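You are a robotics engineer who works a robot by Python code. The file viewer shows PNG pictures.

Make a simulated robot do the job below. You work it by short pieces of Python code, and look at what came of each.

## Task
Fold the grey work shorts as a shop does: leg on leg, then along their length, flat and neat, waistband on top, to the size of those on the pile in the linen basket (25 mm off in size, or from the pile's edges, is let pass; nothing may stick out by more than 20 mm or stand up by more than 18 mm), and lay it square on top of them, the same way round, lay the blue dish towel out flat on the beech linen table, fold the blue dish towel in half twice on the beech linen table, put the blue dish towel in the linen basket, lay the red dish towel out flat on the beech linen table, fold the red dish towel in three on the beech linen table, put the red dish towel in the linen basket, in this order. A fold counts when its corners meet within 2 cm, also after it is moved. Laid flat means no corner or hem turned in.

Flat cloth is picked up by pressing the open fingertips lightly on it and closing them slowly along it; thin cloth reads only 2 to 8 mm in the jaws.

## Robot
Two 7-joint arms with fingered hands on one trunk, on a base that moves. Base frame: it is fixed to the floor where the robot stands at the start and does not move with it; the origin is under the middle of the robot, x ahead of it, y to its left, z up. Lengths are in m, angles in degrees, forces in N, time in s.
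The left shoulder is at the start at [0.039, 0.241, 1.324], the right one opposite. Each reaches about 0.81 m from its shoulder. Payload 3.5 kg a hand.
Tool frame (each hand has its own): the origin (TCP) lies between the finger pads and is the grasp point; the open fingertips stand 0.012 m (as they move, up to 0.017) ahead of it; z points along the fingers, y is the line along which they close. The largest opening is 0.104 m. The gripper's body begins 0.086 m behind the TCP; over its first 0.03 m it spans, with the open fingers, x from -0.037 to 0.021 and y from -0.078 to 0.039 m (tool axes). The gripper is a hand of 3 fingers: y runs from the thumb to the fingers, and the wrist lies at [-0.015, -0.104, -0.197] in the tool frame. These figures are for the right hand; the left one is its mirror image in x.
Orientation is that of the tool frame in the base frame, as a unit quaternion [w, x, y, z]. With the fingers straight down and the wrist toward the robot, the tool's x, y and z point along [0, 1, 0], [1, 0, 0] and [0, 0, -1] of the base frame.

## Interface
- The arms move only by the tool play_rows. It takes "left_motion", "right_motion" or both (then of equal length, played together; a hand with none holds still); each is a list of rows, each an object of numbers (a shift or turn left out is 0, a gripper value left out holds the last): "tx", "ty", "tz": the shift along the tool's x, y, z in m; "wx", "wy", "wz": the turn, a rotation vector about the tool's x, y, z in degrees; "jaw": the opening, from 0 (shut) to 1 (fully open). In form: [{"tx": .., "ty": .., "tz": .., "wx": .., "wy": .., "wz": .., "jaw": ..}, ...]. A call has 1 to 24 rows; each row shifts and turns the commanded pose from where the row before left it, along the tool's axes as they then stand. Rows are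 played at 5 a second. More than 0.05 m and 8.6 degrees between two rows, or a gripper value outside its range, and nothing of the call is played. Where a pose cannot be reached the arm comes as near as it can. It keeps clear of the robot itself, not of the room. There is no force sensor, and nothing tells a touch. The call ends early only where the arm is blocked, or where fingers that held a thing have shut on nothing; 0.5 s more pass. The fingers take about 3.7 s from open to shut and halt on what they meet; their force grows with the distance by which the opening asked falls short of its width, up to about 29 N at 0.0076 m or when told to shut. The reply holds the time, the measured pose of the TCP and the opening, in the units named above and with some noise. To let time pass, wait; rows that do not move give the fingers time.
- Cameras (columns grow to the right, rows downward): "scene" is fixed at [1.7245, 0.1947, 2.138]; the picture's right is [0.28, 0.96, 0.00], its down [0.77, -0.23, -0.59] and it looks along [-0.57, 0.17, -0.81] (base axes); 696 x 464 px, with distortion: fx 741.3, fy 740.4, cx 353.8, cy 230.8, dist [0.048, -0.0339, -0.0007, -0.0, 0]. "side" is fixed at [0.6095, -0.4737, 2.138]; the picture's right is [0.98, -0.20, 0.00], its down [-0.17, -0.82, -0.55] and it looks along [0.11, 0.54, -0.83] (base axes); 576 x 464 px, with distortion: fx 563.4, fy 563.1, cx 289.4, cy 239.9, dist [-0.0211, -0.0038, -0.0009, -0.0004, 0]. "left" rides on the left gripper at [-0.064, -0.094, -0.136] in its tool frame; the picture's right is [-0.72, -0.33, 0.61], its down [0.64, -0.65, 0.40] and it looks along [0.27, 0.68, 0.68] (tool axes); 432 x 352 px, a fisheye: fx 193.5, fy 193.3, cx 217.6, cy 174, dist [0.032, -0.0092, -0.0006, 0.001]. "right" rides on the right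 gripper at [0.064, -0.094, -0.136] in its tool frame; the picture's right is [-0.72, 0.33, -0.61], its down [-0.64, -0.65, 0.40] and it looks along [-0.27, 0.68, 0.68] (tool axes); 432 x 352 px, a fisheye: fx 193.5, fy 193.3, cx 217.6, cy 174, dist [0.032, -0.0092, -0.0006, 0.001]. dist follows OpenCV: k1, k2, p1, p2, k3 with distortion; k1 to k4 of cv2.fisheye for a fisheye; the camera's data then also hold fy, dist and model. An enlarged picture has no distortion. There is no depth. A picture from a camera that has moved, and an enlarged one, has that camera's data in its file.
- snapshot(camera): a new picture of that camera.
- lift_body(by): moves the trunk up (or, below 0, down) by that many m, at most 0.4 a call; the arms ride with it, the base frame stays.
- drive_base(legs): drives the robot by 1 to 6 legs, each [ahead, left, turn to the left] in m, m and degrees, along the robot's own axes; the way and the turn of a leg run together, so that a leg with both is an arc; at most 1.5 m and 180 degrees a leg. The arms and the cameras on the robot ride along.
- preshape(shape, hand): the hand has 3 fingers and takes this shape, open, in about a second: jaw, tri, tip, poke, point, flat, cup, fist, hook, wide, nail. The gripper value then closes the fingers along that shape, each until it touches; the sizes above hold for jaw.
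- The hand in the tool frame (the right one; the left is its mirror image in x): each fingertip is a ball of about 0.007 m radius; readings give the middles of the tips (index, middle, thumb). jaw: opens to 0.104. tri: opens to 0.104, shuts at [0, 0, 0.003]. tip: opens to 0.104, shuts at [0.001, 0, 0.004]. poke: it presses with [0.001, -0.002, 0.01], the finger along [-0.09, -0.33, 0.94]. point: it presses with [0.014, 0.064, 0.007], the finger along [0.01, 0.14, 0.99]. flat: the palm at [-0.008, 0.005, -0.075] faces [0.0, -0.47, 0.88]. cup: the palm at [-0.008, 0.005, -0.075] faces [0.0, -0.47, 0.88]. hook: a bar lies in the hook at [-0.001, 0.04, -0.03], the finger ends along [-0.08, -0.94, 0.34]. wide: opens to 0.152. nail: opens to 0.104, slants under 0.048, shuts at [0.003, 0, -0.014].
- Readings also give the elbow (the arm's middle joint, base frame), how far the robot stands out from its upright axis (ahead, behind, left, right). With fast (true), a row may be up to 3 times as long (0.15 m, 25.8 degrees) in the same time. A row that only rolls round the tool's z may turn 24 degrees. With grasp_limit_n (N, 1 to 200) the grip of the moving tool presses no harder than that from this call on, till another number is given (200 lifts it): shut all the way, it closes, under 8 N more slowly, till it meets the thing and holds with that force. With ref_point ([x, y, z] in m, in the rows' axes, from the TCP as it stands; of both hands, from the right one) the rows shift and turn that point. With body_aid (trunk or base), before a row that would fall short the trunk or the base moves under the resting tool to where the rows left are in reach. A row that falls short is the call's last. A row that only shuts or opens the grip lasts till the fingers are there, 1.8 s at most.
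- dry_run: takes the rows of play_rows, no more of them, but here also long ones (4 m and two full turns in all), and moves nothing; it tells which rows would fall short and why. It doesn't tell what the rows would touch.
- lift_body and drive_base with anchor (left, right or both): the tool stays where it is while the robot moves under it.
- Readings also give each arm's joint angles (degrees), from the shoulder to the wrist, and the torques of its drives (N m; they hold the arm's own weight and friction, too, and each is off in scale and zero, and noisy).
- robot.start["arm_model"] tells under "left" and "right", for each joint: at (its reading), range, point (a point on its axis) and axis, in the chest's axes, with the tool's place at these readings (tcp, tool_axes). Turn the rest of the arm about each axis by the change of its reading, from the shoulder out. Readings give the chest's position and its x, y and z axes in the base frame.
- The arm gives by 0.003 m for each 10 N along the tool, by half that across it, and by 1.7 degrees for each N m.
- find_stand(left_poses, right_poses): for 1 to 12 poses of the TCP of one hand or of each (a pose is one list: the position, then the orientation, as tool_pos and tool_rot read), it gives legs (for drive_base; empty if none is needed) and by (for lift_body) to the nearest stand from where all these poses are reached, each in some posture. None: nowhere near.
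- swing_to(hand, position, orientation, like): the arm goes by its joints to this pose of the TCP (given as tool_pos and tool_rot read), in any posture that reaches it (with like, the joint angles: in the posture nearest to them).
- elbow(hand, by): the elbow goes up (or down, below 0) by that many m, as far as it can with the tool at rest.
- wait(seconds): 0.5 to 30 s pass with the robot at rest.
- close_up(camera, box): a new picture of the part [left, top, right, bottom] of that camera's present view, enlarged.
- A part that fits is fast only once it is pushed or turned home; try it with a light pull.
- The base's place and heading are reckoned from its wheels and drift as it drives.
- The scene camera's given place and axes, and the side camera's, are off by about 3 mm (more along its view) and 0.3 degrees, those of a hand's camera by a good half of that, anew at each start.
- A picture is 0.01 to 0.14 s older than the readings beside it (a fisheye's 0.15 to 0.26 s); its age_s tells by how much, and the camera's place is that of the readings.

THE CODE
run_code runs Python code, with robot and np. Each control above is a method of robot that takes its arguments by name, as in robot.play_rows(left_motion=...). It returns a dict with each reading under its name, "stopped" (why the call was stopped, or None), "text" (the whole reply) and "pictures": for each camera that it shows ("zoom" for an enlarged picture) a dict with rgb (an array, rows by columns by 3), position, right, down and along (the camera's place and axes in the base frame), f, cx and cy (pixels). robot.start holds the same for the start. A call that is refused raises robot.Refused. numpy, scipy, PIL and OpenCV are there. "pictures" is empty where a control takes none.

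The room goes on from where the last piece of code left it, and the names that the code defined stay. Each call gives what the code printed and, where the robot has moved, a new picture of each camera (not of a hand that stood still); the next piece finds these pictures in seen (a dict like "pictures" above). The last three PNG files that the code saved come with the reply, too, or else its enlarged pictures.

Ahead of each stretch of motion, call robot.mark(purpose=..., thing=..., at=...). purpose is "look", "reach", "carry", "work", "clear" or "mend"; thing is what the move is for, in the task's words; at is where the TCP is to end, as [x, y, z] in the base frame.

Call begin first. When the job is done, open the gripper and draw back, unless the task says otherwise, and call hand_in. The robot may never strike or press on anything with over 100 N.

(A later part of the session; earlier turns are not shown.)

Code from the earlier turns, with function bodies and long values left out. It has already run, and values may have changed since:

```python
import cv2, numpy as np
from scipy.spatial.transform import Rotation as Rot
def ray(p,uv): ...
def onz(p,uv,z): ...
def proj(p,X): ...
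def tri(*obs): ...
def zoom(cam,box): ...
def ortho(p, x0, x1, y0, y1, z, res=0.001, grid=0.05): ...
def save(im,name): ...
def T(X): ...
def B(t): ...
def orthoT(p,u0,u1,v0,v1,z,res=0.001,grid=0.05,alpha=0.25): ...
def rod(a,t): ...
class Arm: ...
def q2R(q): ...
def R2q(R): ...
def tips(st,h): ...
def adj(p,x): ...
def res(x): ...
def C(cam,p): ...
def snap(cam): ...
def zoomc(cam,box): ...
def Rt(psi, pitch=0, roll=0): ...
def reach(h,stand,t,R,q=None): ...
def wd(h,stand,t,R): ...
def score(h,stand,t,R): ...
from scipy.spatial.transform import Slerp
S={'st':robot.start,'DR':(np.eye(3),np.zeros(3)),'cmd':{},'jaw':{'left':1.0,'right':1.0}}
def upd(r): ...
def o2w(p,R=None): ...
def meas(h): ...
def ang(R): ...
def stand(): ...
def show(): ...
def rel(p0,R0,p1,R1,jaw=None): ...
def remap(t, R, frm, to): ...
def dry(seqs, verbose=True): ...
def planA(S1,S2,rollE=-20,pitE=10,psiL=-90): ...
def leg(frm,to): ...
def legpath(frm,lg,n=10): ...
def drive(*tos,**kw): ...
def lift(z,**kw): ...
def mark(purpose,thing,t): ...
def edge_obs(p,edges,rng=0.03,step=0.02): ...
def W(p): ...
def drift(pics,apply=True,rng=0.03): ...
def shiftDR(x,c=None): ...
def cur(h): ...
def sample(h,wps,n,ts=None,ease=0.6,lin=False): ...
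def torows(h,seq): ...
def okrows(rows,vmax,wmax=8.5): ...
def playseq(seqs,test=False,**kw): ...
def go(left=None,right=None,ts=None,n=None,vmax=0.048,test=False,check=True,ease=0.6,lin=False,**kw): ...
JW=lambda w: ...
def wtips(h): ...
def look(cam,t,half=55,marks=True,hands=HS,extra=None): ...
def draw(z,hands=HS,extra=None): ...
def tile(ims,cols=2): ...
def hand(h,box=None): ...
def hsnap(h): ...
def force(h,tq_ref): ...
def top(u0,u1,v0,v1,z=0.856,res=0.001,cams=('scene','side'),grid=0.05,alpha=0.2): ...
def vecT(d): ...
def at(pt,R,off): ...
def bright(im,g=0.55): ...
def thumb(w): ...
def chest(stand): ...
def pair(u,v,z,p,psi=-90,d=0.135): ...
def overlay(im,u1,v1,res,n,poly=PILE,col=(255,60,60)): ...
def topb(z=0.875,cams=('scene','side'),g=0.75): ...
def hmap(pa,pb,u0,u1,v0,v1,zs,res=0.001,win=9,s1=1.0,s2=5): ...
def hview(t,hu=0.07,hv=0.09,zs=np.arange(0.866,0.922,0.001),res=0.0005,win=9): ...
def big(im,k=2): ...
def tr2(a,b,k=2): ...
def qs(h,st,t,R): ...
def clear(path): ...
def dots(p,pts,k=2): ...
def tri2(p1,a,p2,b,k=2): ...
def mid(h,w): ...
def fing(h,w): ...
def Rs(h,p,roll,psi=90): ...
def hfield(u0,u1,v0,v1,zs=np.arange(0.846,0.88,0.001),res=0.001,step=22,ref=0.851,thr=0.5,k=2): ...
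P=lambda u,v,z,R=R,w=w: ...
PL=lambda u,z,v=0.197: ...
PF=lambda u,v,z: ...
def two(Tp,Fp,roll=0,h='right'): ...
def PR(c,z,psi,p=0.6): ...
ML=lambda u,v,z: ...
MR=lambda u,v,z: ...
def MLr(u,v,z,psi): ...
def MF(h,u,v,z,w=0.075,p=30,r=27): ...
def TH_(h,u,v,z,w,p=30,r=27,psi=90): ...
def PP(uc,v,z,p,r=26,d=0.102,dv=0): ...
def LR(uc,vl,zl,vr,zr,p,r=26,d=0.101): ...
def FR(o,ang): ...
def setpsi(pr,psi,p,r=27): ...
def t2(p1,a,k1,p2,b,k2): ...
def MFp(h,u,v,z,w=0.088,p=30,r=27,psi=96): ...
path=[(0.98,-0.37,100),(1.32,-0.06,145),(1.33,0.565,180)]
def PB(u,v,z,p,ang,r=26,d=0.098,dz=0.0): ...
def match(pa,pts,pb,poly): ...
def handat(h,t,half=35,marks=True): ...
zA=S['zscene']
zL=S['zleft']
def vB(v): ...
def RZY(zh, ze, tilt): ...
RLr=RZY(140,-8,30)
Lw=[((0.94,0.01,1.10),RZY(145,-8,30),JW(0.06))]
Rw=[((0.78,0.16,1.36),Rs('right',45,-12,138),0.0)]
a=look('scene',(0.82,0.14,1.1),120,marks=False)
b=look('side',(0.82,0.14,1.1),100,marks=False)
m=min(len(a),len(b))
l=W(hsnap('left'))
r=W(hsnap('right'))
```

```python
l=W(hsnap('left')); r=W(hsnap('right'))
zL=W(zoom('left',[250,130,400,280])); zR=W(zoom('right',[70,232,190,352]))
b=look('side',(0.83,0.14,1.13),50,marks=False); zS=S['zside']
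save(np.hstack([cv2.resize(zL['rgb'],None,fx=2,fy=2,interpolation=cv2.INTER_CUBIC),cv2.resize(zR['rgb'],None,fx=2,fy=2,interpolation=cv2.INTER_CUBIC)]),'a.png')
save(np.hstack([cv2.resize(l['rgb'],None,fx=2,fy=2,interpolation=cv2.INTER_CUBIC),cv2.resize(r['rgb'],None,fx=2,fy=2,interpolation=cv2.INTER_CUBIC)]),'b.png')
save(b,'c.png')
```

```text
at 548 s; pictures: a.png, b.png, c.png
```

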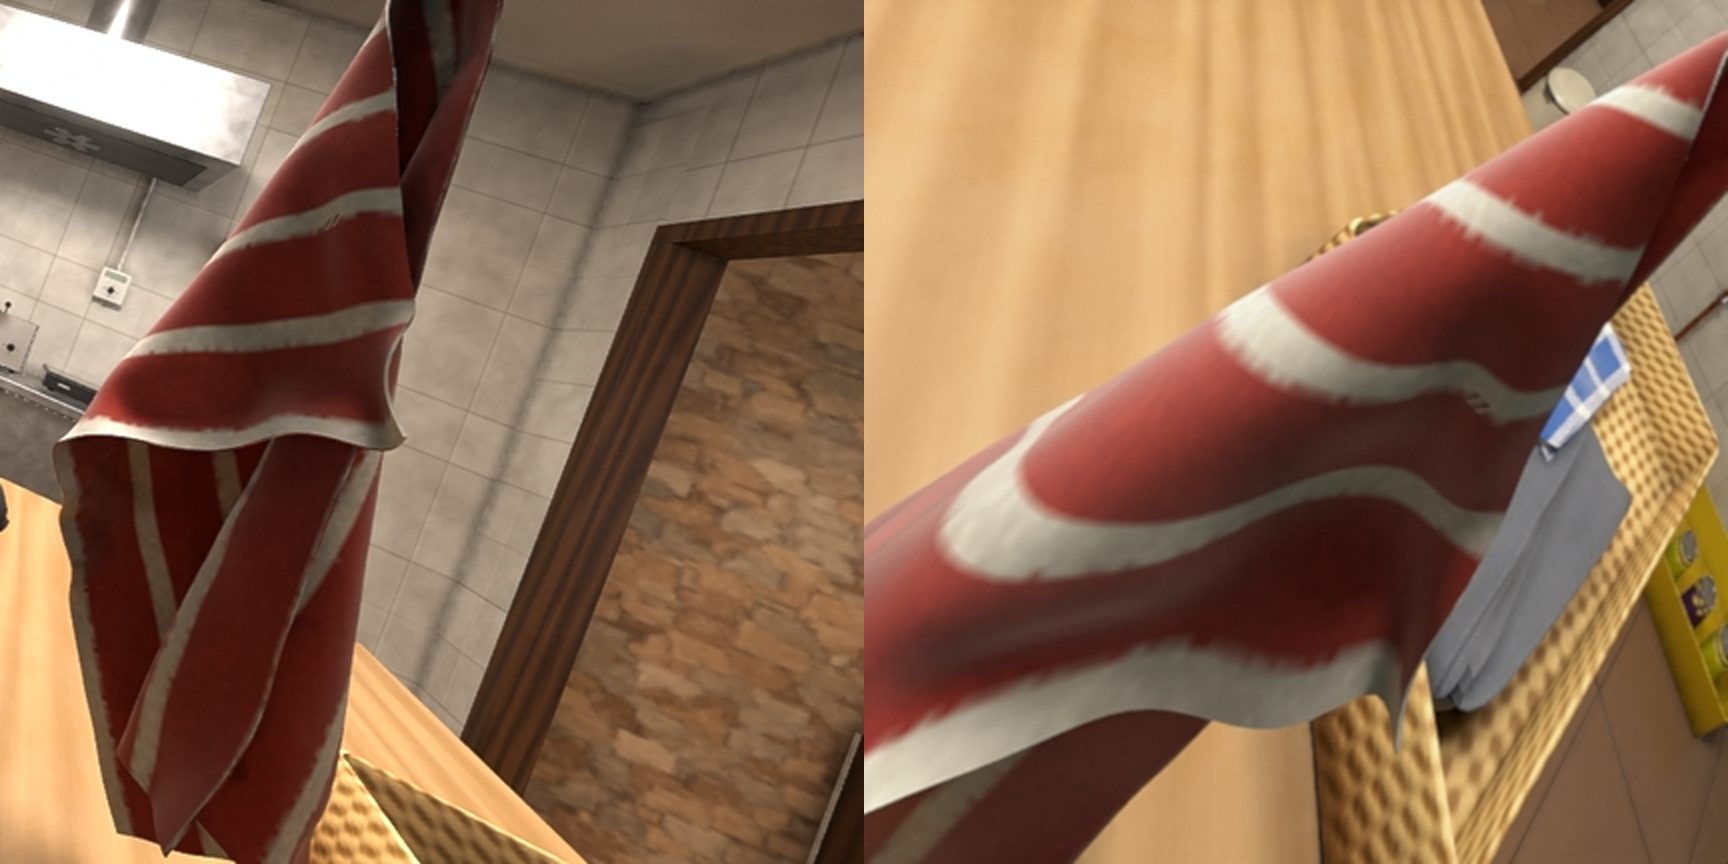

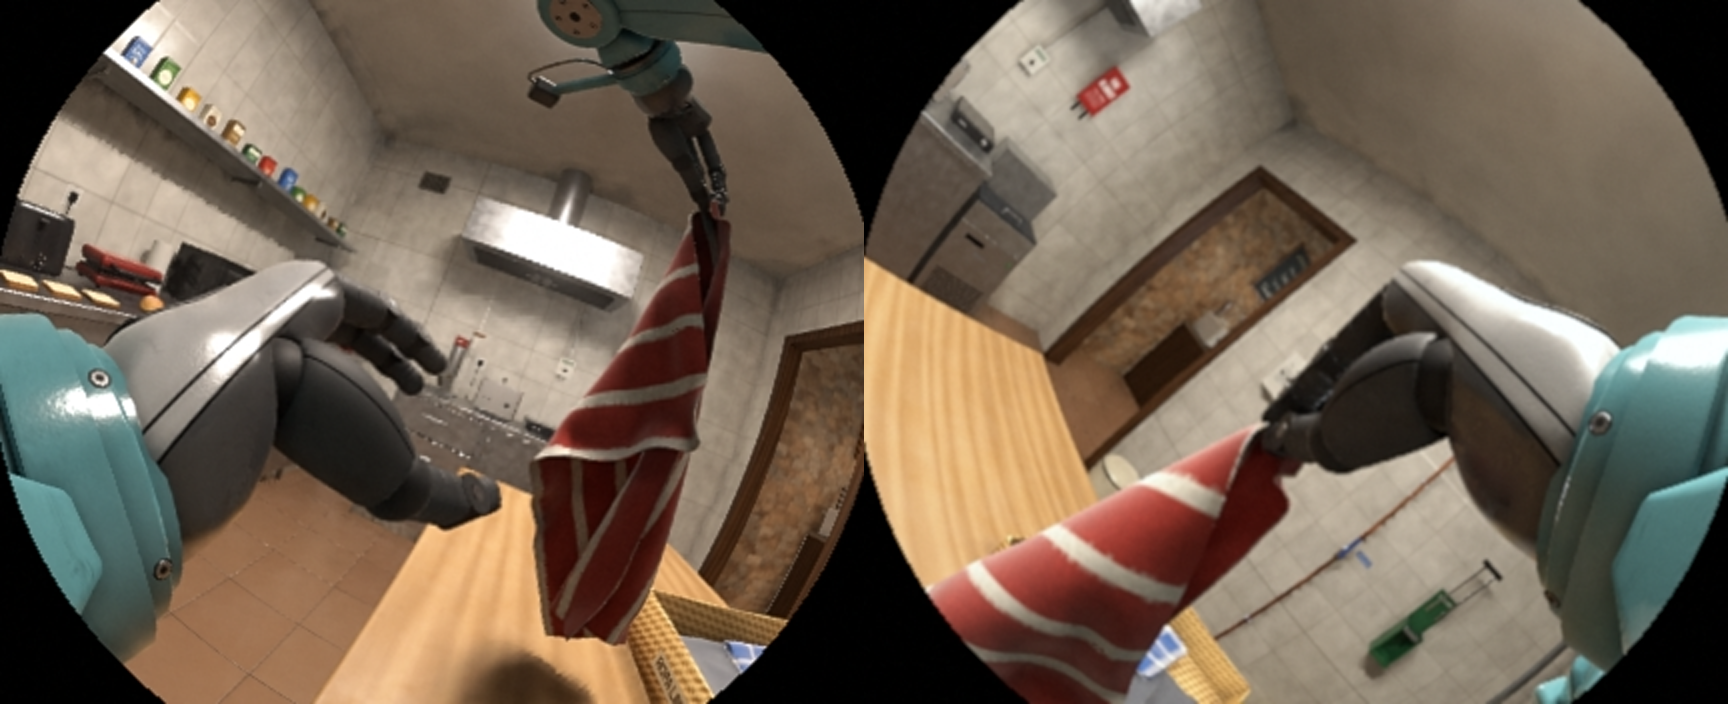

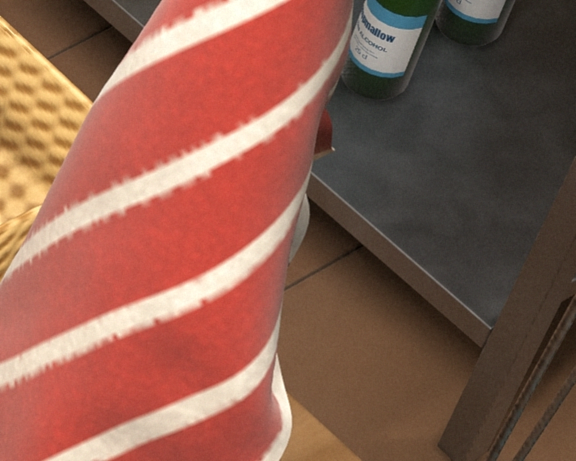

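```python
print('D',t2(zL,(406,438),2,zR,(1397-864,752),2), t2(zL,(406,438),2,zS,(335,150),1))
print('stripe1 end',t2(zL,(414,308),2,zR,(1492-864,538),2))
print('stripe2 end',t2(zL,(402,200),2,zR,(1555-864,405),2))
print('white hem'); match(zL,np.array([(385,449),(350,442),(310,435),(270,437),(220,447),(150,444),(100,436),(65,440)])/2,zR,(np.array([(1397,752),(1388,705),(1372,695),(1320,715),(1270,727),(1210,718),(1150,710),(1080,725),(1000,765),(864,810)])-[864,0])/2)
print(T(zL['position']),T(zR['position']))
```

```text
D (array([0.8723, 0.1648, 1.1372]), [0.0021, 0.0021]) (array([0.8755, 0.1614, 1.1362]), [0.0004, 0.0004])
stripe1 end (array([0.8478, 0.1649, 1.1842]), [0.001, 0.001])
stripe2 end (array([0.8309, 0.1555, 1.2274]), [0.0006, 0.0006])
white hem
   [192.5 224.5] [251. 349.] [0.8575 0.1666 1.1302] 0.0001
   [175. 221.] [230. 357.] [0.8521 0.1582 1.1279] 0.0001
   [155.  217.5] [203. 363.] [0.8443 0.1487 1.1246] 0.0001
   [135.  218.5] [172. 359.] [0.8318 0.1411 1.1177] 0.0
   [110.  223.5] [124. 359.] [0.8158 0.1309 1.1049] 0.0
   [ 75. 222.] [ 23. 397.] [0.8012 0.1081 1.0926] 0.0
   [ 50. 218.] [  0. 405.] [0.797  0.0953 1.089 ] 0.0084
   [ 32.5 220. ] [  0. 405.] [0.7964 0.0888 1.0833] 0.0165
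[1.1145 0.0252 1.1274] [ 0.8309 -0.0089  1.378 ]
at 548 s; pictures: none, as the robot has not moved
```

```python
Lw=[((0.935,0.09,1.125),RZY(162,-4,25),None),((0.912,0.158,1.146),RZY(181,0,20),JW(0.056))]
print(go(left=Lw+[((0.853,0.158,1.146),RZY(185,0,20),None)],test=True))
mark('reach','red dish towel',(0.853,0.158,1.146))
go(left=Lw,n=9,ease=0.9)
show()
a=handat('left',(0.87,0.16,1.14),50); zL=S['zleft']; b=handat('right',(0.88,0.16,1.14),45); zR=S['zright']
save(np.hstack([cv2.resize(a,None,fx=2,fy=2,interpolation=cv2.INTER_CUBIC),cv2.resize(b,None,fx=2,fy=2,interpolation=cv2.INTER_CUBIC)]),'a.png')
save(look('side',(0.87,0.16,1.14),40),'b.png'); zS=S['zside']
```

```text
dry: 8 rows left hand would fall short: row 6 (row 6: the arm would meet the robot's body; short by 0.014 m and 5.0 degrees; no clear posture reaches the last pose from here; it does with the base -0.071 m ahead and -0.071 to the left; it does with the tool turned by [2.0, -5.0, -14.0] degrees about the base axes; with body_aid the robot looks for a place from which the rows are in reach)
left fingertips at the last pose, as now bent (base frame): [[1.312, 0.28, 1.165], [1.314, 0.275, 1.149], [1.289, 0.345, 1.133]]
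False
dry: 9 rows left hand would fall short: row 8, 9 (row 8: the arm would meet the robot's body; short by 0.006 m and 2.0 degrees; no clear posture reaches the last pose from here; it does with the base -0.071 m ahead and -0.071 to the left; it does with the tool turned by [1.0, -5.0, -14.0] degrees about the base axes; with body_aid the robot looks for a place from which the rows are in reach)
left fingertips at the last pose, as now bent (base frame): [[1.367, 0.295, 1.165], [1.368, 0.289, 1.149], [1.348, 0.361, 1.134]]
Traceback (most recent call last):
  File "code255", line 4, in <module>
    go(left=Lw,n=9,ease=0.9)
    ~~^^^^^^^^^^^^^^^^^^^^^^
  File "code17", line 49, in go
    if not ok: raise Exception('out of reach')
               ^^^^^^^^^^^^^^^^^^^^^^^^^^^^^^^
Exception: out of reach
at 548 s; pictures: scene, side
```

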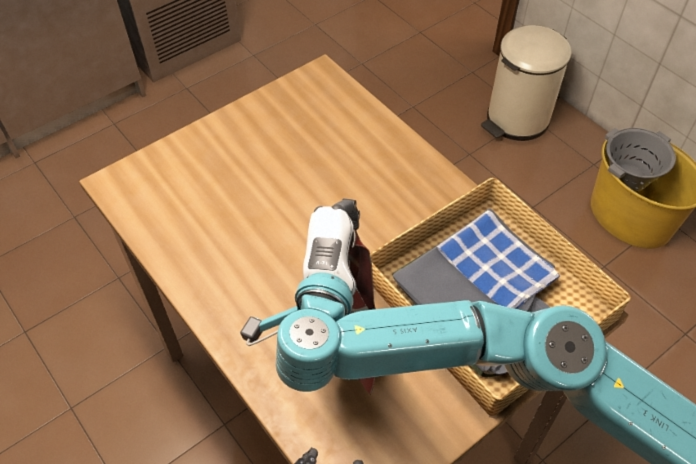

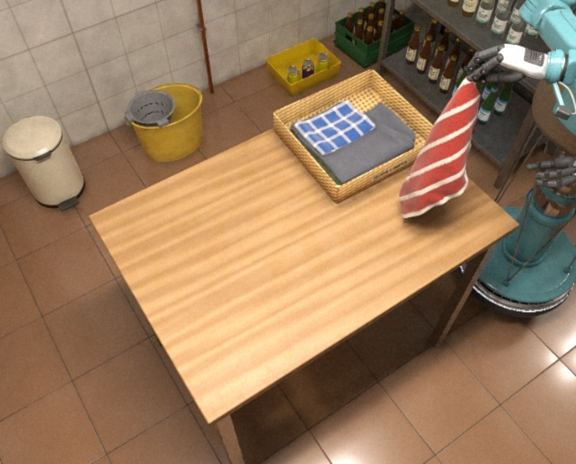

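```python
for zh,ze,tl in ((172,0,20),(168,0,25),(172,-8,30),(176,-8,35),(165,0,20)):
    g=np.array([0.854,0.158,1.146]); a_=np.radians(zh); dz=np.array([np.cos(a_),np.sin(a_),0])
    Lw=[((0.93,0.08,1.125),RZY(157,-4,25),None),(g-0.052*dz,RZY(zh-2,ze,tl),JW(0.056)),(g,RZY(zh+3,ze,tl),None)]
    print(zh,ze,tl,go(left=Lw,n=14,test=True))
```

```text
dry: 14 rows ok
172 0 20 True
dry: 14 rows ok
168 0 25 True
dry: 14 rows ok
172 -8 30 True
dry: 14 rows ok
176 -8 35 True
dry: 14 rows ok
165 0 20 True
at 548 s; pictures: scene, side
```

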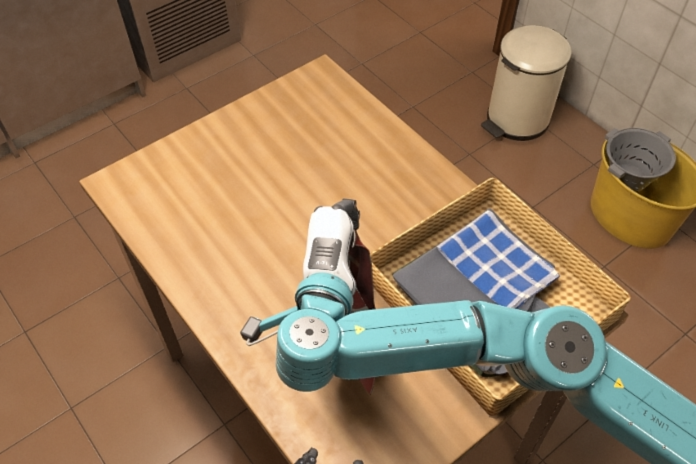

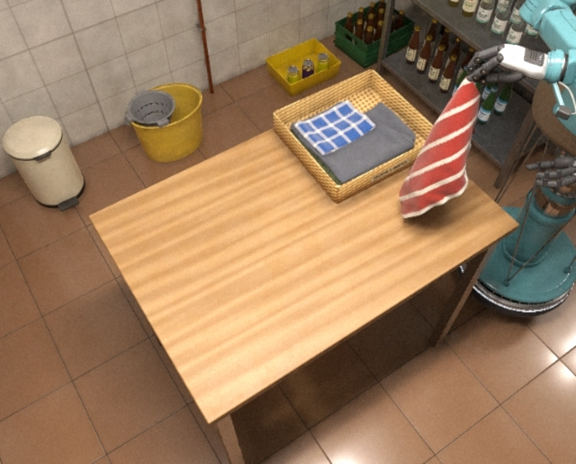

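```python
show()
zh,ze,tl=172,0,22
g=np.array([0.854,0.158,1.146]); a_=np.radians(zh); dz=np.array([np.cos(a_),np.sin(a_),0])
Lw=[((0.93,0.08,1.125),RZY(157,-4,25),None),(g-0.052*dz,RZY(zh-2,ze,tl),JW(0.056))]
mark('reach','red dish towel',g)
go(left=Lw,n=8,ease=0.9)
show()
a=handat('left',(0.87,0.16,1.14),50); zL=S['zleft']; b=handat('right',(0.88,0.16,1.14),45); zR=S['zright']
save(np.hstack([cv2.resize(a,None,fx=2,fy=2,interpolation=cv2.INTER_CUBIC),cv2.resize(b,None,fx=2,fy=2,interpolation=cv2.INTER_CUBIC)]),'a.png')
save(look('side',(0.87,0.16,1.14),40),'b.png'); zS=S['zside']
```

```text
t 546.8 stand [   1.3801    0.0832 -181.0278    1.266 ]
  left [0.9404 0.0097 1.1   ] [-129.7   29.6  -80.6] w 0.0597 elbow [ 1.1918 -0.3166  1.045 ] q [34.8, 37.6, -78.6, 131.9, -62.8, -81.7, 143.8]
  right [0.7798 0.1595 1.3589] [138.4  44.9 -12.3] w 0.0 elbow [1.0721 0.2291 1.378 ] q [118.8, -13.7, -95.4, 49.1, 29.8, -114.2, 76.8]
dry: 8 rows ok
t 550.5 stand [   1.3801    0.0832 -181.0278    1.2656]
  left [0.9059 0.1511 1.1466] [-99.5  22.  -90.4] w 0.0566 elbow [ 1.1373 -0.068   1.046 ] q [45.2, -11.2, -79.6, 88.6, -71.0, -109.7, 141.8]
  right [0.7796 0.1605 1.3593] [138.1  44.9 -12.3] w 0.0 elbow [1.0728 0.2279 1.378 ] q [118.9, -14.0, -95.4, 48.3, 29.7, -114.2, 76.6]
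at 550 s; pictures: scene, left, side, a.png, b.png
```

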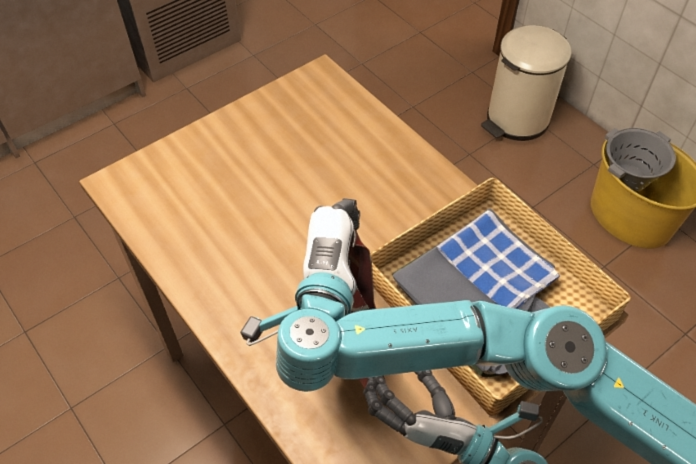

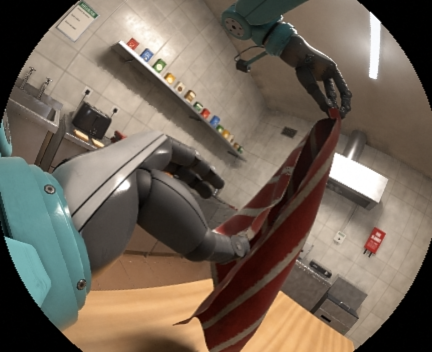

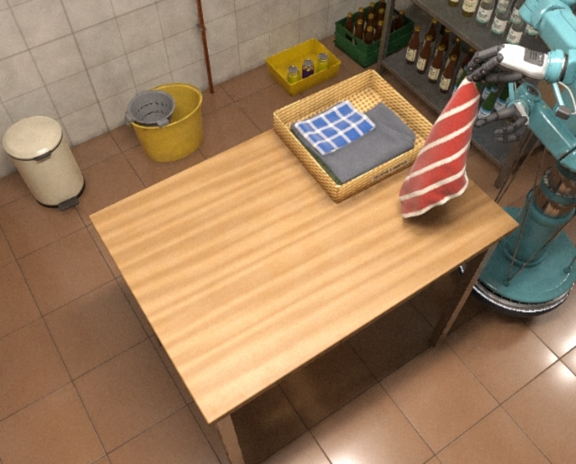

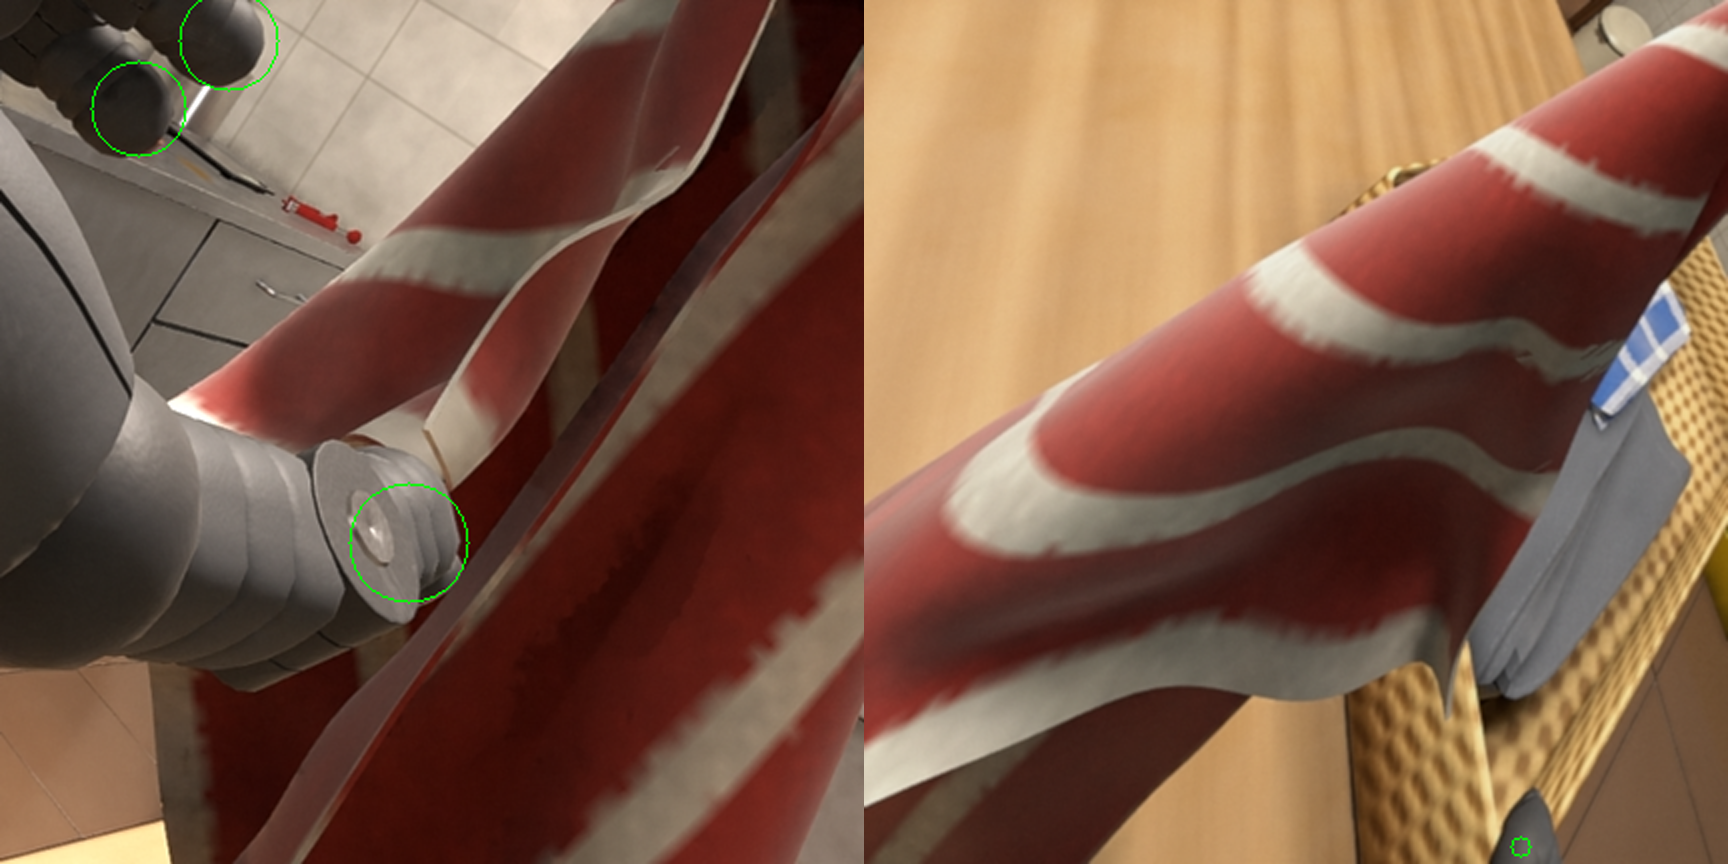

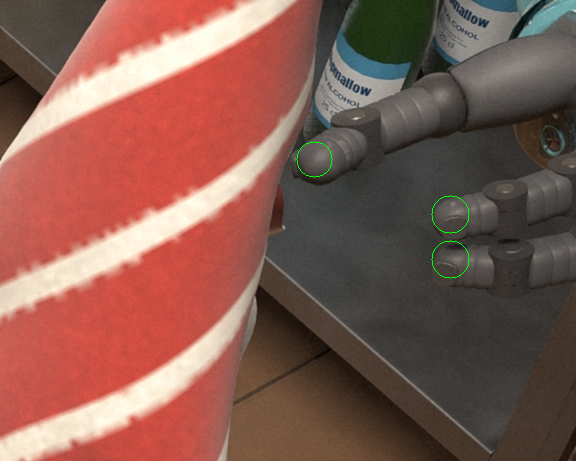

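```python
print('D',t2(zL,(427,428),2,zR,(1448-864,716),2), t2(zL,(427,428),2,zS,(285,228),1))
print('short'); match(zL,np.array([(460,372),(505,300),(560,248),(620,215),(680,183)])/2,zR,(np.array([(1448,716),(1458,660),(1480,615),(1510,565),(1540,510),(1565,450),(1590,400)])-[864,0])/2)
print('valley',t2(zL,(452,487),2,zR,(1425-864,662),2))
print(T(wtips('left')))
```

```text
D (array([0.8713, 0.1677, 1.1381]), [0.002, 0.002]) (array([0.8725, 0.1653, 1.1369]), [0.0011, 0.0011])
short
   [230. 186.] [292. 357.] [0.8694 0.1647 1.1453] 0.0
   [252.5 150. ] [297. 329.] [0.8607 0.1611 1.1561] 0.0
   [280. 124.] [311. 302.] [0.8557 0.1618 1.1665] 0.0
   [310.  107.5] [326. 276.] [0.8516 0.1651 1.1753] 0.0
   [340.   91.5] [340. 250.] [0.8466 0.1682 1.1841] 0.0
valley (array([0.858 , 0.1699, 1.1314]), [0.0016, 0.0016])
[[0.8971 0.1225 1.1654]
 [0.8967 0.1154 1.1503]
 [0.908  0.1851 1.1329]]
at 550 s; pictures: none, as the robot has not moved
```

```python
match(zL,np.array([(780,170),(690,270),(600,380),(500,520),(440,600)])/2,l,np.array([(729,222),(722,290),(712,360),(698,410),(683,455),(660,510),(640,555),(610,605),(585,640)])/2)
```

```text
[390.  85.] [355. 184.] [0.8281 0.1738 1.1953] 0.0002
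   [345. 135.] [351. 196.] [0.8328 0.172  1.1746] 0.0002
   [300. 190.] [347. 210.] [0.8366 0.171  1.153 ] 0.0001
   [250. 260.] [342. 226.] [0.8392 0.1707 1.1275] 0.0002
   [220. 300.] [338. 235.] [0.8404 0.1701 1.113 ] 0.0
at 550 s; pictures: none, as the robot has not moved
```

```python
g=np.array([0.853,0.160,1.146]); Rg=RZY(175,0,20)
go(left=[(g+np.array([0.012,-0.001,0]),Rg,JW(0.042)),(g,Rg,JW(0.028)),(g,Rg,0.0),(g,Rg,0.0)],ts=[4,7,13,15],n=15,ease=0,lin=True,grasp_limit_n=15)
show()
a=handat('left',(0.853,0.16,1.146),50); zL=S['zleft']; b=handat('right',(0.86,0.16,1.146),30); zR=S['zright']
save(np.hstack([cv2.resize(a,None,fx=2,fy=2,interpolation=cv2.INTER_CUBIC),cv2.resize(b,None,fx=2,fy=2,interpolation=cv2.INTER_CUBIC)]),'a.png')
```

```text
dry: 15 rows ok
t 555.1 stand [   1.3801    0.0832 -181.0278    1.2655]
  left [0.8534 0.1601 1.1465] [-94.8  20.1 -90.1] w 0.0047 elbow [ 1.1155 -0.0373  1.084 ] q [53.6, -17.2, -78.4, 71.0, -60.9, -110.5, 151.8]
  right [0.7797 0.1602 1.3593] [138.1  44.9 -12.3] w 0.0 elbow [1.0718 0.2281 1.378 ] q [118.9, -14.0, -95.4, 48.3, 29.7, -114.2, 76.7]
at 556 s; pictures: scene, left, side, a.png
```

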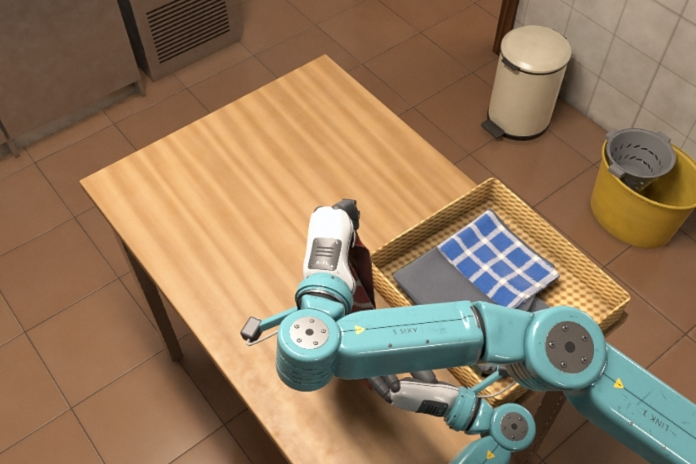

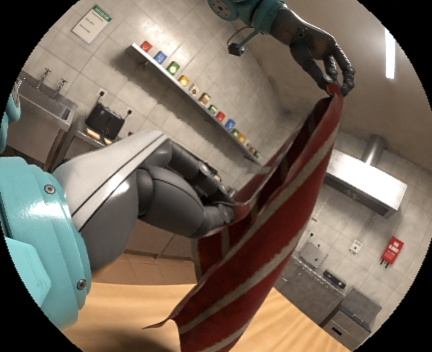

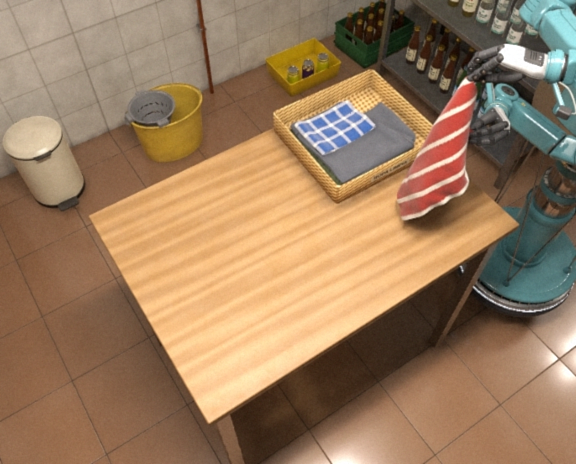

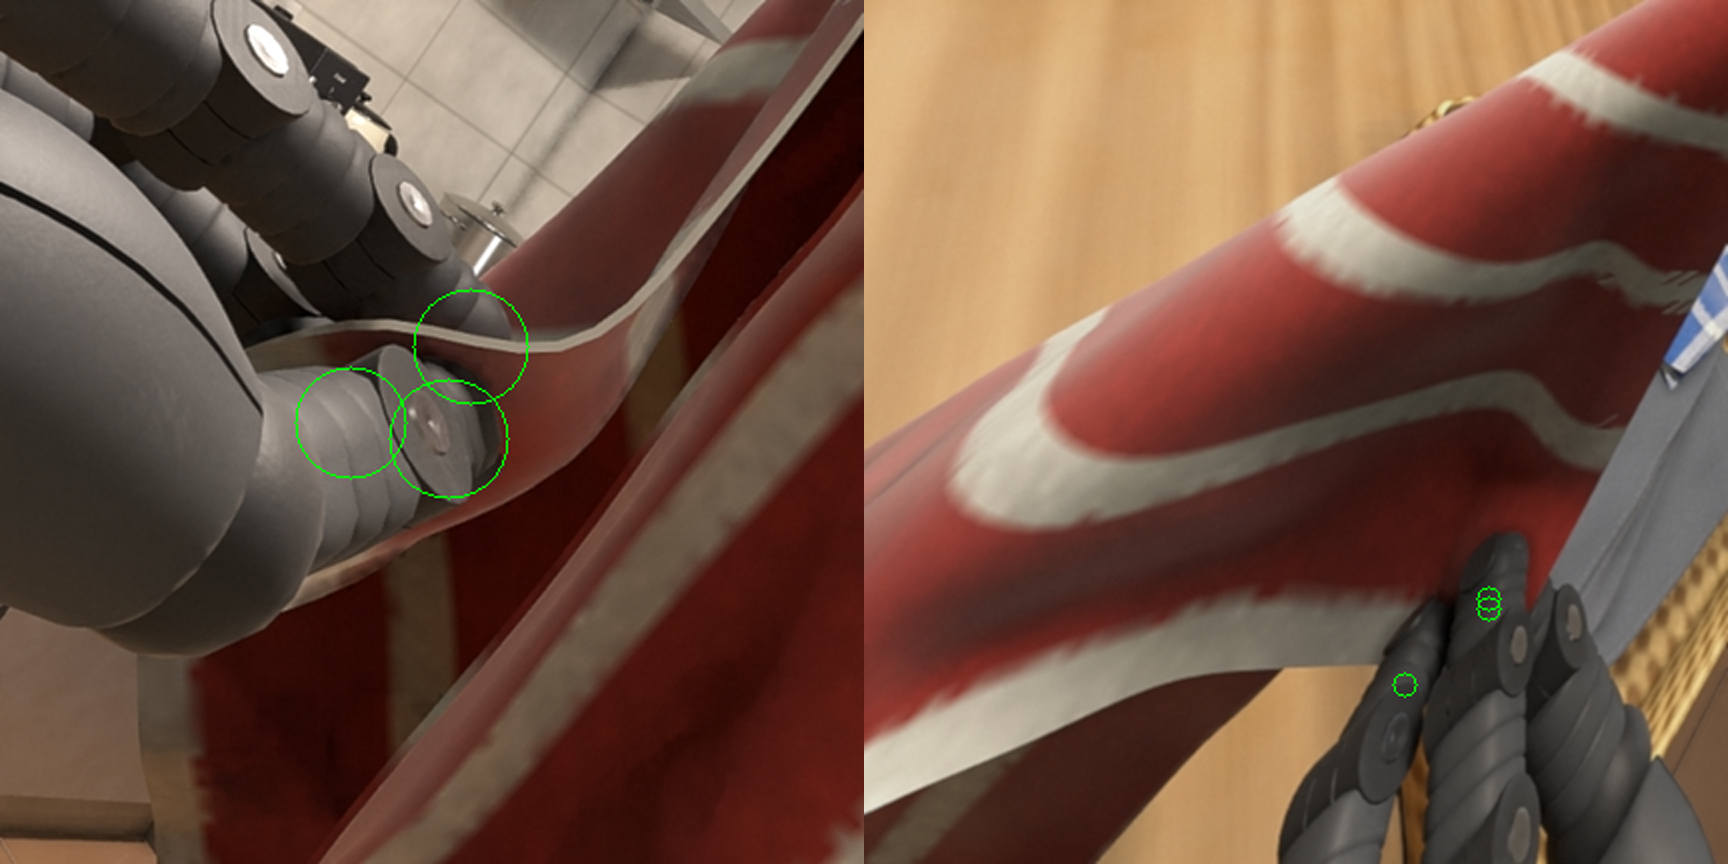

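```python
pL,RL0=cur('left'); pR,RR0=cur('right'); m0=(pL+pR)/2; d0=(pR-pL); L0=np.linalg.norm(d0); d0/=L0
m1=np.array([0.865,0.083,1.31]); d1=np.array([0,1.,0]); om=np.arccos(d0@d1)
RL1=Rs('left',38,32,180); RR1=Rs('right',38,32,180)
sl=Slerp([0,1],Rot.from_matrix([RL0,RL1])); sr=Slerp([0,1],Rot.from_matrix([RR0,RR1]))
Lw=[];Rw=[]
for s_ in np.linspace(0,1,7)[1:]:
    d=(np.sin((1-s_)*om)*d0+np.sin(s_*om)*d1)/np.sin(om); m=m0+(m1-m0)*np.array([s_,s_,min(1,1.6*s_)]); L_=L0+(0.228-L0)*s_-0.008*np.sin(np.pi*s_)
    Lw.append((m-d*L_/2,sl(s_).as_matrix(),0.0)); Rw.append((m+d*L_/2,sr(s_).as_matrix(),0.0))
print(L0,[w[0] for w in Lw],[w[0] for w in Rw])
print(go(left=Lw,right=Rw,ts=range(1,7),n=20,ease=1.0,test=True))
```

```text
0.22610838109190043 [array([0.8593, 0.1184, 1.1665]), array([0.8634, 0.0794, 1.1933]), array([0.8658, 0.0441, 1.2253]), array([0.8666, 0.0132, 1.2578]), array([ 0.8663, -0.0122,  1.2826]), array([ 0.865, -0.031,  1.31 ])] [array([0.7899, 0.176 , 1.3699]), array([0.8019, 0.1893, 1.3735]), array([0.8157, 0.1989, 1.3719]), array([0.831 , 0.2041, 1.3622]), array([0.8476, 0.2039, 1.3374]), array([0.865, 0.197, 1.31 ])]
dry: 20 rows ok
True
at 556 s; pictures: scene, side
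```

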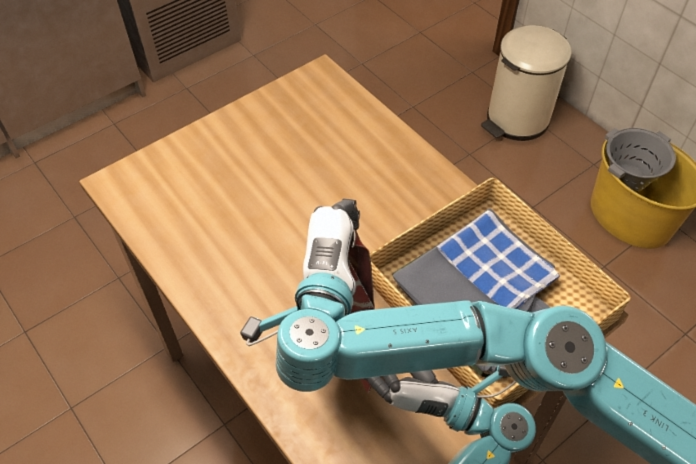

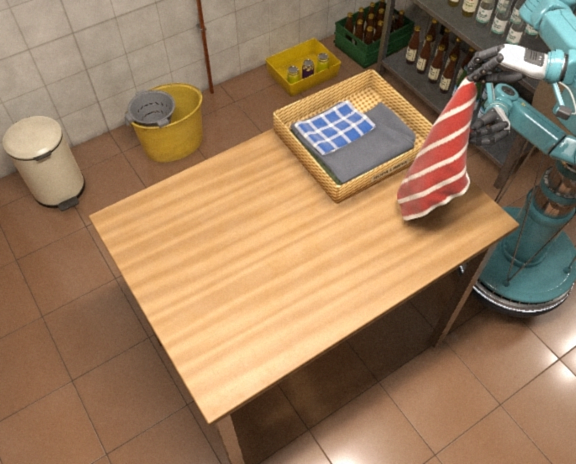

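```python
mark('work','red dish towel',(0.865,0.197,1.31))
go(left=Lw,right=Rw,ts=range(1,7),n=20,ease=1.0,check=False)
show()
a=look('scene',(0.86,0.08,1.15),130,marks=False)
b=look('side',(0.86,0.08,1.12),110,marks=False)
m=min(len(a),len(b)); save(np.hstack([a[:m],b[:m]]),'a.png')
l=W(hsnap('left')); r=W(hsnap('right'))
save(np.hstack([cv2.resize(l['rgb'],None,fx=2,fy=2,interpolation=cv2.INTER_CUBIC),cv2.resize(r['rgb'],None,fx=2,fy=2,interpolation=cv2.INTER_CUBIC)]),'b.png')
```

```text
t 560.9 stand [   1.3801    0.0832 -181.0278    1.266 ]
  left [ 0.8659 -0.0308  1.3101] [179.8  37.9 -32. ] w 0.0004 elbow [ 1.1263 -0.3829  1.241 ] q [82.9, 53.4, -51.5, 129.1, 41.8, -61.9, 77.9]
  right [0.8655 0.1967 1.3095] [179.8  38.1  31.9] w 0.0 elbow [1.1447 0.5575 1.276 ] q [95.1, 54.7, -66.8, 127.4, 40.7, -55.6, 85.0]
at 562 s; pictures: scene, right, left, side, a.png, b.png
```

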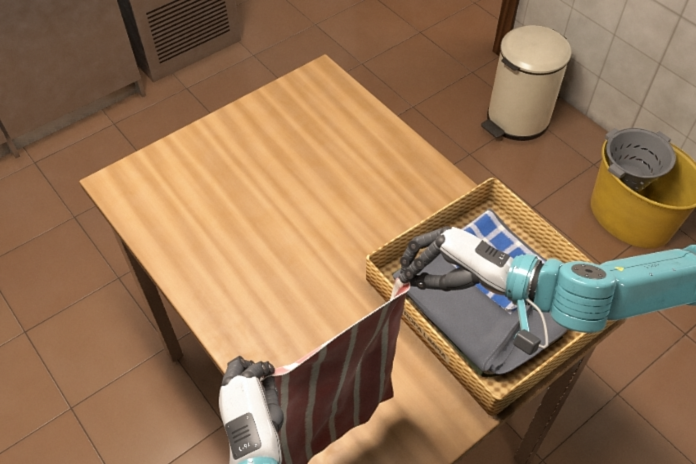

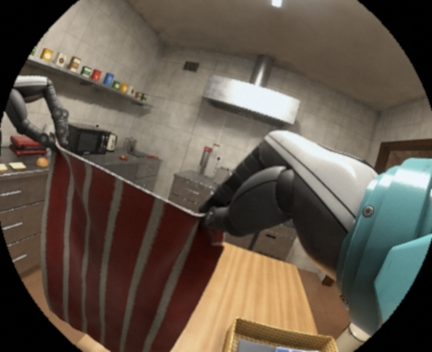

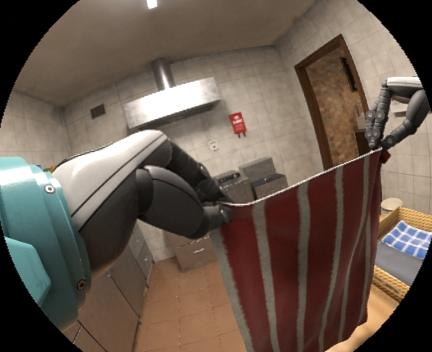

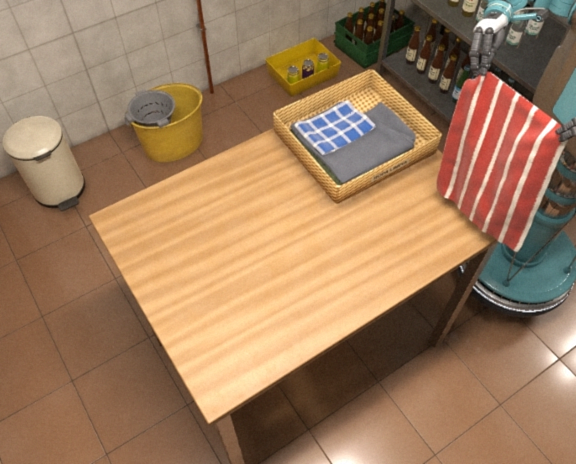

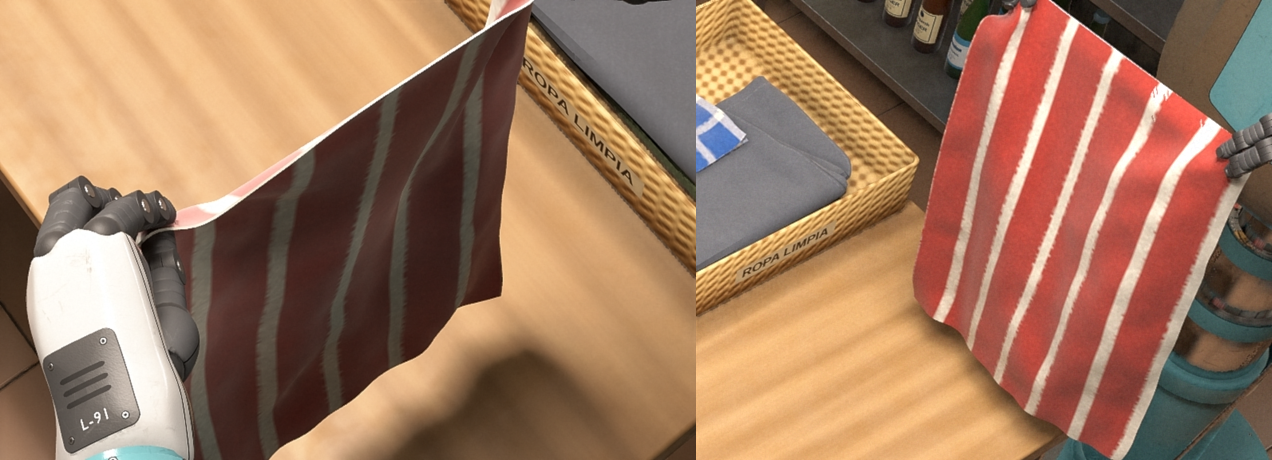

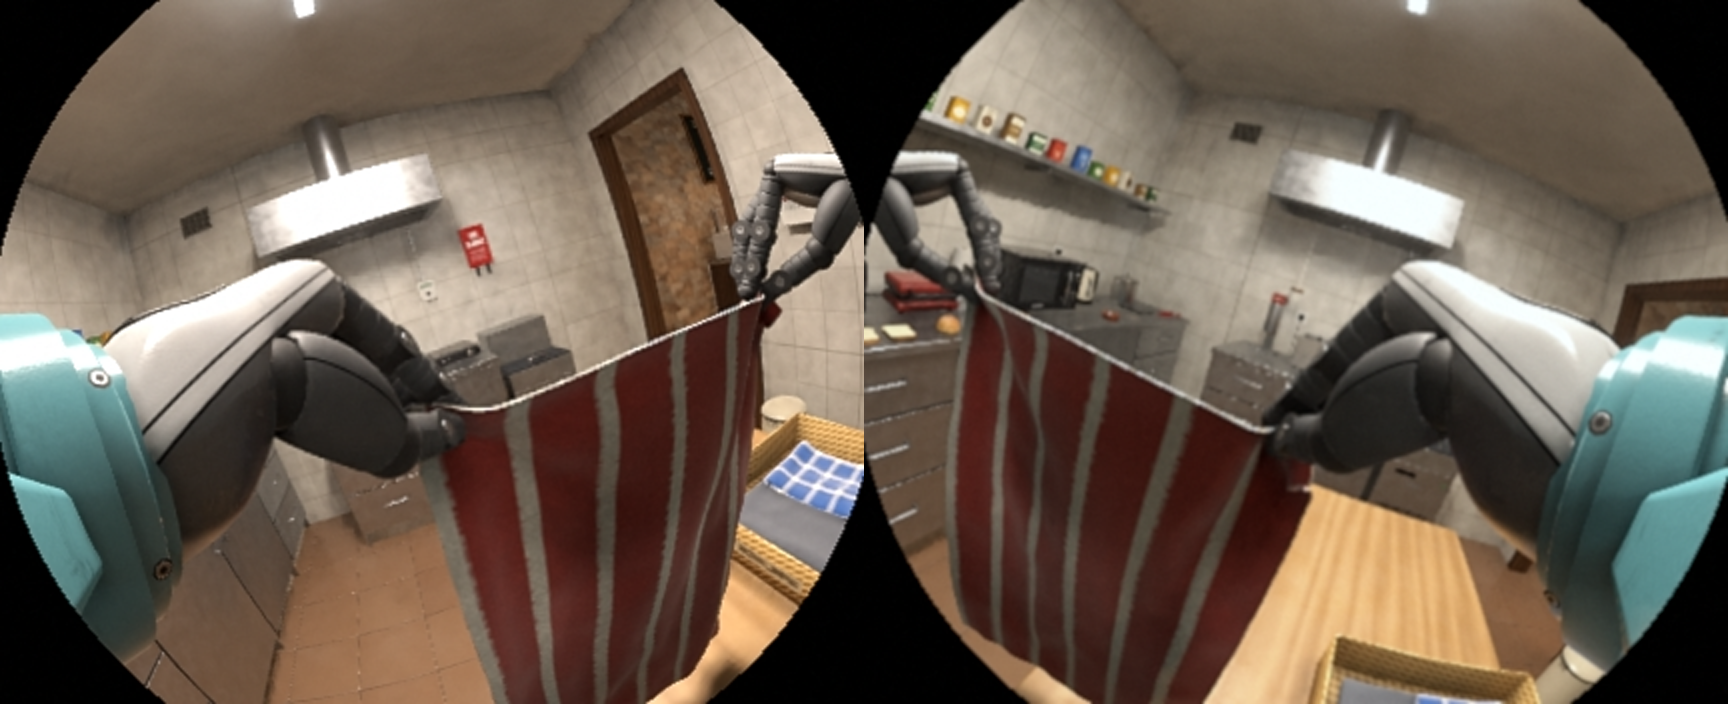

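```python
a=handat('right',meas('right')[0],35); b=look('side',meas('right')[0],25); c=look('scene',meas('right')[0],35)
save(np.hstack([a,b[:432],c[:432]]),'a.png')
st0=stand()
def relpair(ahead,z,p,r,d=0.226):
    u=st0[0]-ahead; return (np.array([u,st0[1]-d/2,z]),Rs('left',p,r,180),0.0),(np.array([u,st0[1]+d/2,z]),Rs('right',p,r,180),0.0)
for ah,pp in ((0.74,40),(0.77,45),(0.80,50)):
    ws=[relpair(ah,1.28,pp,30),relpair(ah-0.06,1.20,38,30),relpair(0.55,1.04,34,28),relpair(0.40,0.90,32,27),relpair(0.37,0.875,32,27),relpair(0.315,0.842,30,27)]
    print(ah,go(left=[w[0] for w in ws],right=[w[1] for w in ws],n=24,test=True))
path=[(1.33,-0.16,-211),(1.0,-0.40,-256),(0.35,-0.35,-270)]
print(clear(path))
```

```text
Traceback (most recent call last):
  File "code263", line 8, in <module>
    print(ah,go(left=[w[0] for w in ws],right=[w[1] for w in ws],n=24,test=True))
             ~~^^^^^^^^^^^^^^^^^^^^^^^^^^^^^^^^^^^^^^^^^^^^^^^^^^^^^^^^^^^^^^^^^
  File "code17", line 45, in go
    else: raise Exception('too few rows')
          ^^^^^^^^^^^^^^^^^^^^^^^^^^^^^^^
Exception: too few rows
at 564 s; pictures: a.png
```

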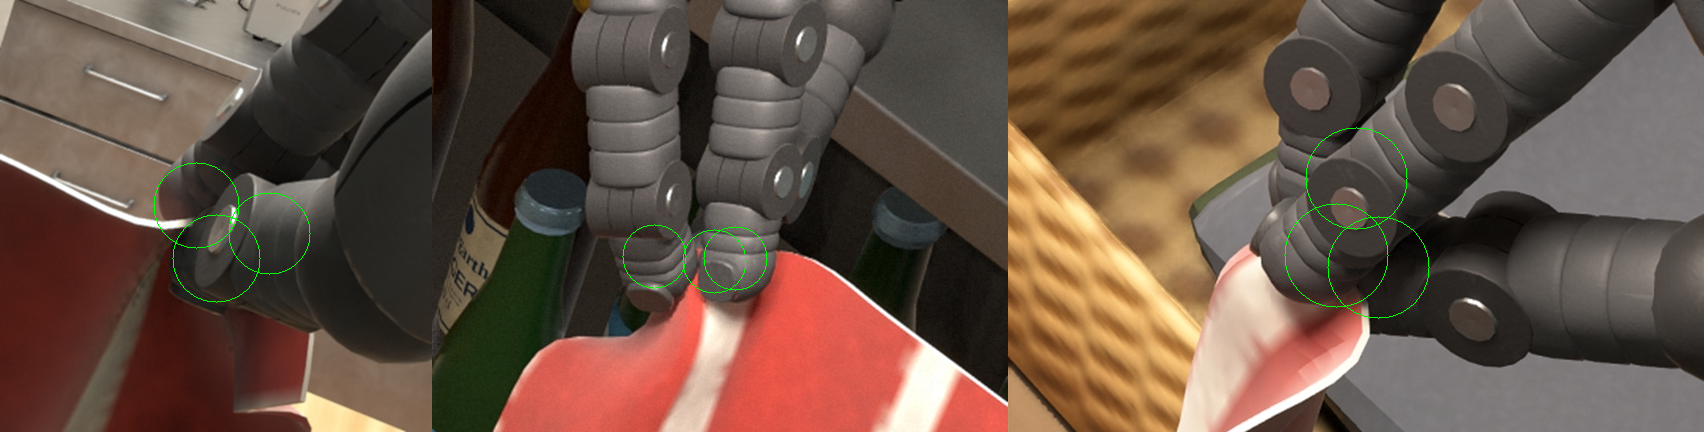

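```python
for ah,pp in ((0.74,40),(0.77,45),(0.80,50)):
    ws=[relpair(ah,1.28,pp,30),relpair(ah-0.06,1.20,38,30),relpair(0.55,1.04,34,28),relpair(0.40,0.90,32,27),relpair(0.37,0.875,32,27),relpair(0.315,0.842,30,27)]
    print(ah,go(left=[w[0] for w in ws],right=[w[1] for w in ws],test=True))
path=[(1.33,-0.16,-211),(1.0,-0.40,-256),(0.35,-0.35,-270)]
print(clear(path))
cs=stand()
for to in path:
    P=legpath(cs,leg(cs,to),6); cs=to
    for p_ in P:
        a_=np.radians(p_[2]); c_=p_[:2]+0.515*np.array([np.cos(a_),np.sin(a_)]); e_=np.array([np.sin(a_),-np.cos(a_)])
        print(np.round(p_,2),np.round(c_-0.14*e_,2),np.round(c_+0.16*e_,2))
```

```text
dry: 26 rows ok
0.74 True
dry: 28 rows ok
0.77 True
dry: 30 rows ok
0.8 True
[([-0.02, 0.25, -29.97], np.float64(0.37), np.float64(0.08), np.float64(1.33)), ([0.0, 0.42, -45.0], np.float64(0.362), np.float64(-0.16), np.float64(1.0)), ([0.13, 0.64, -14.0], np.float64(0.347), np.float64(-0.35), np.float64(0.35))]
[   1.38    0.08 -181.03] [ 0.86 -0.05] [0.87 0.25]
[   1.38    0.03 -187.02] [ 0.85 -0.04] [0.89 0.25]
[   1.38   -0.02 -193.02] [ 0.84 -0.04] [0.91 0.25]
[   1.37   -0.07 -199.01] [ 0.83 -0.03] [0.93 0.25]
[   1.35   -0.11 -205.01] [ 0.82 -0.02] [0.95 0.25]
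[   1.33   -0.16 -211.  ] [ 0.82 -0.01] [0.97 0.24]
[   1.33   -0.16 -211.  ] [ 0.82 -0.01] [0.97 0.24]
[   1.28   -0.23 -220.  ] [ 0.8 -0. ] [0.99 0.23]
[   1.22   -0.29 -229.  ] [0.78 0.01] [1.   0.21]
[   1.15   -0.34 -238.  ] [0.76 0.03] [1.02 0.19]
[   1.08   -0.37 -247.  ] [0.75 0.05] [1.03 0.16]
[   1.    -0.4 -256. ] [0.74 0.07] [1.03 0.14]
[   1.    -0.4 -256. ] [0.74 0.07] [1.03 0.14]
[   0.87   -0.4  -258.8 ] [0.63 0.08] [0.93 0.13]
[   0.74   -0.4  -261.6 ] [0.52 0.09] [0.82 0.13]
[   0.61   -0.39 -264.4 ] [0.42 0.11] [0.72 0.14]
[   0.48   -0.37 -267.2 ] [0.31 0.13] [0.61 0.15]
[   0.35   -0.35 -270.  ] [0.21 0.16] [0.51 0.17]
at 564 s; pictures: scene, side
```

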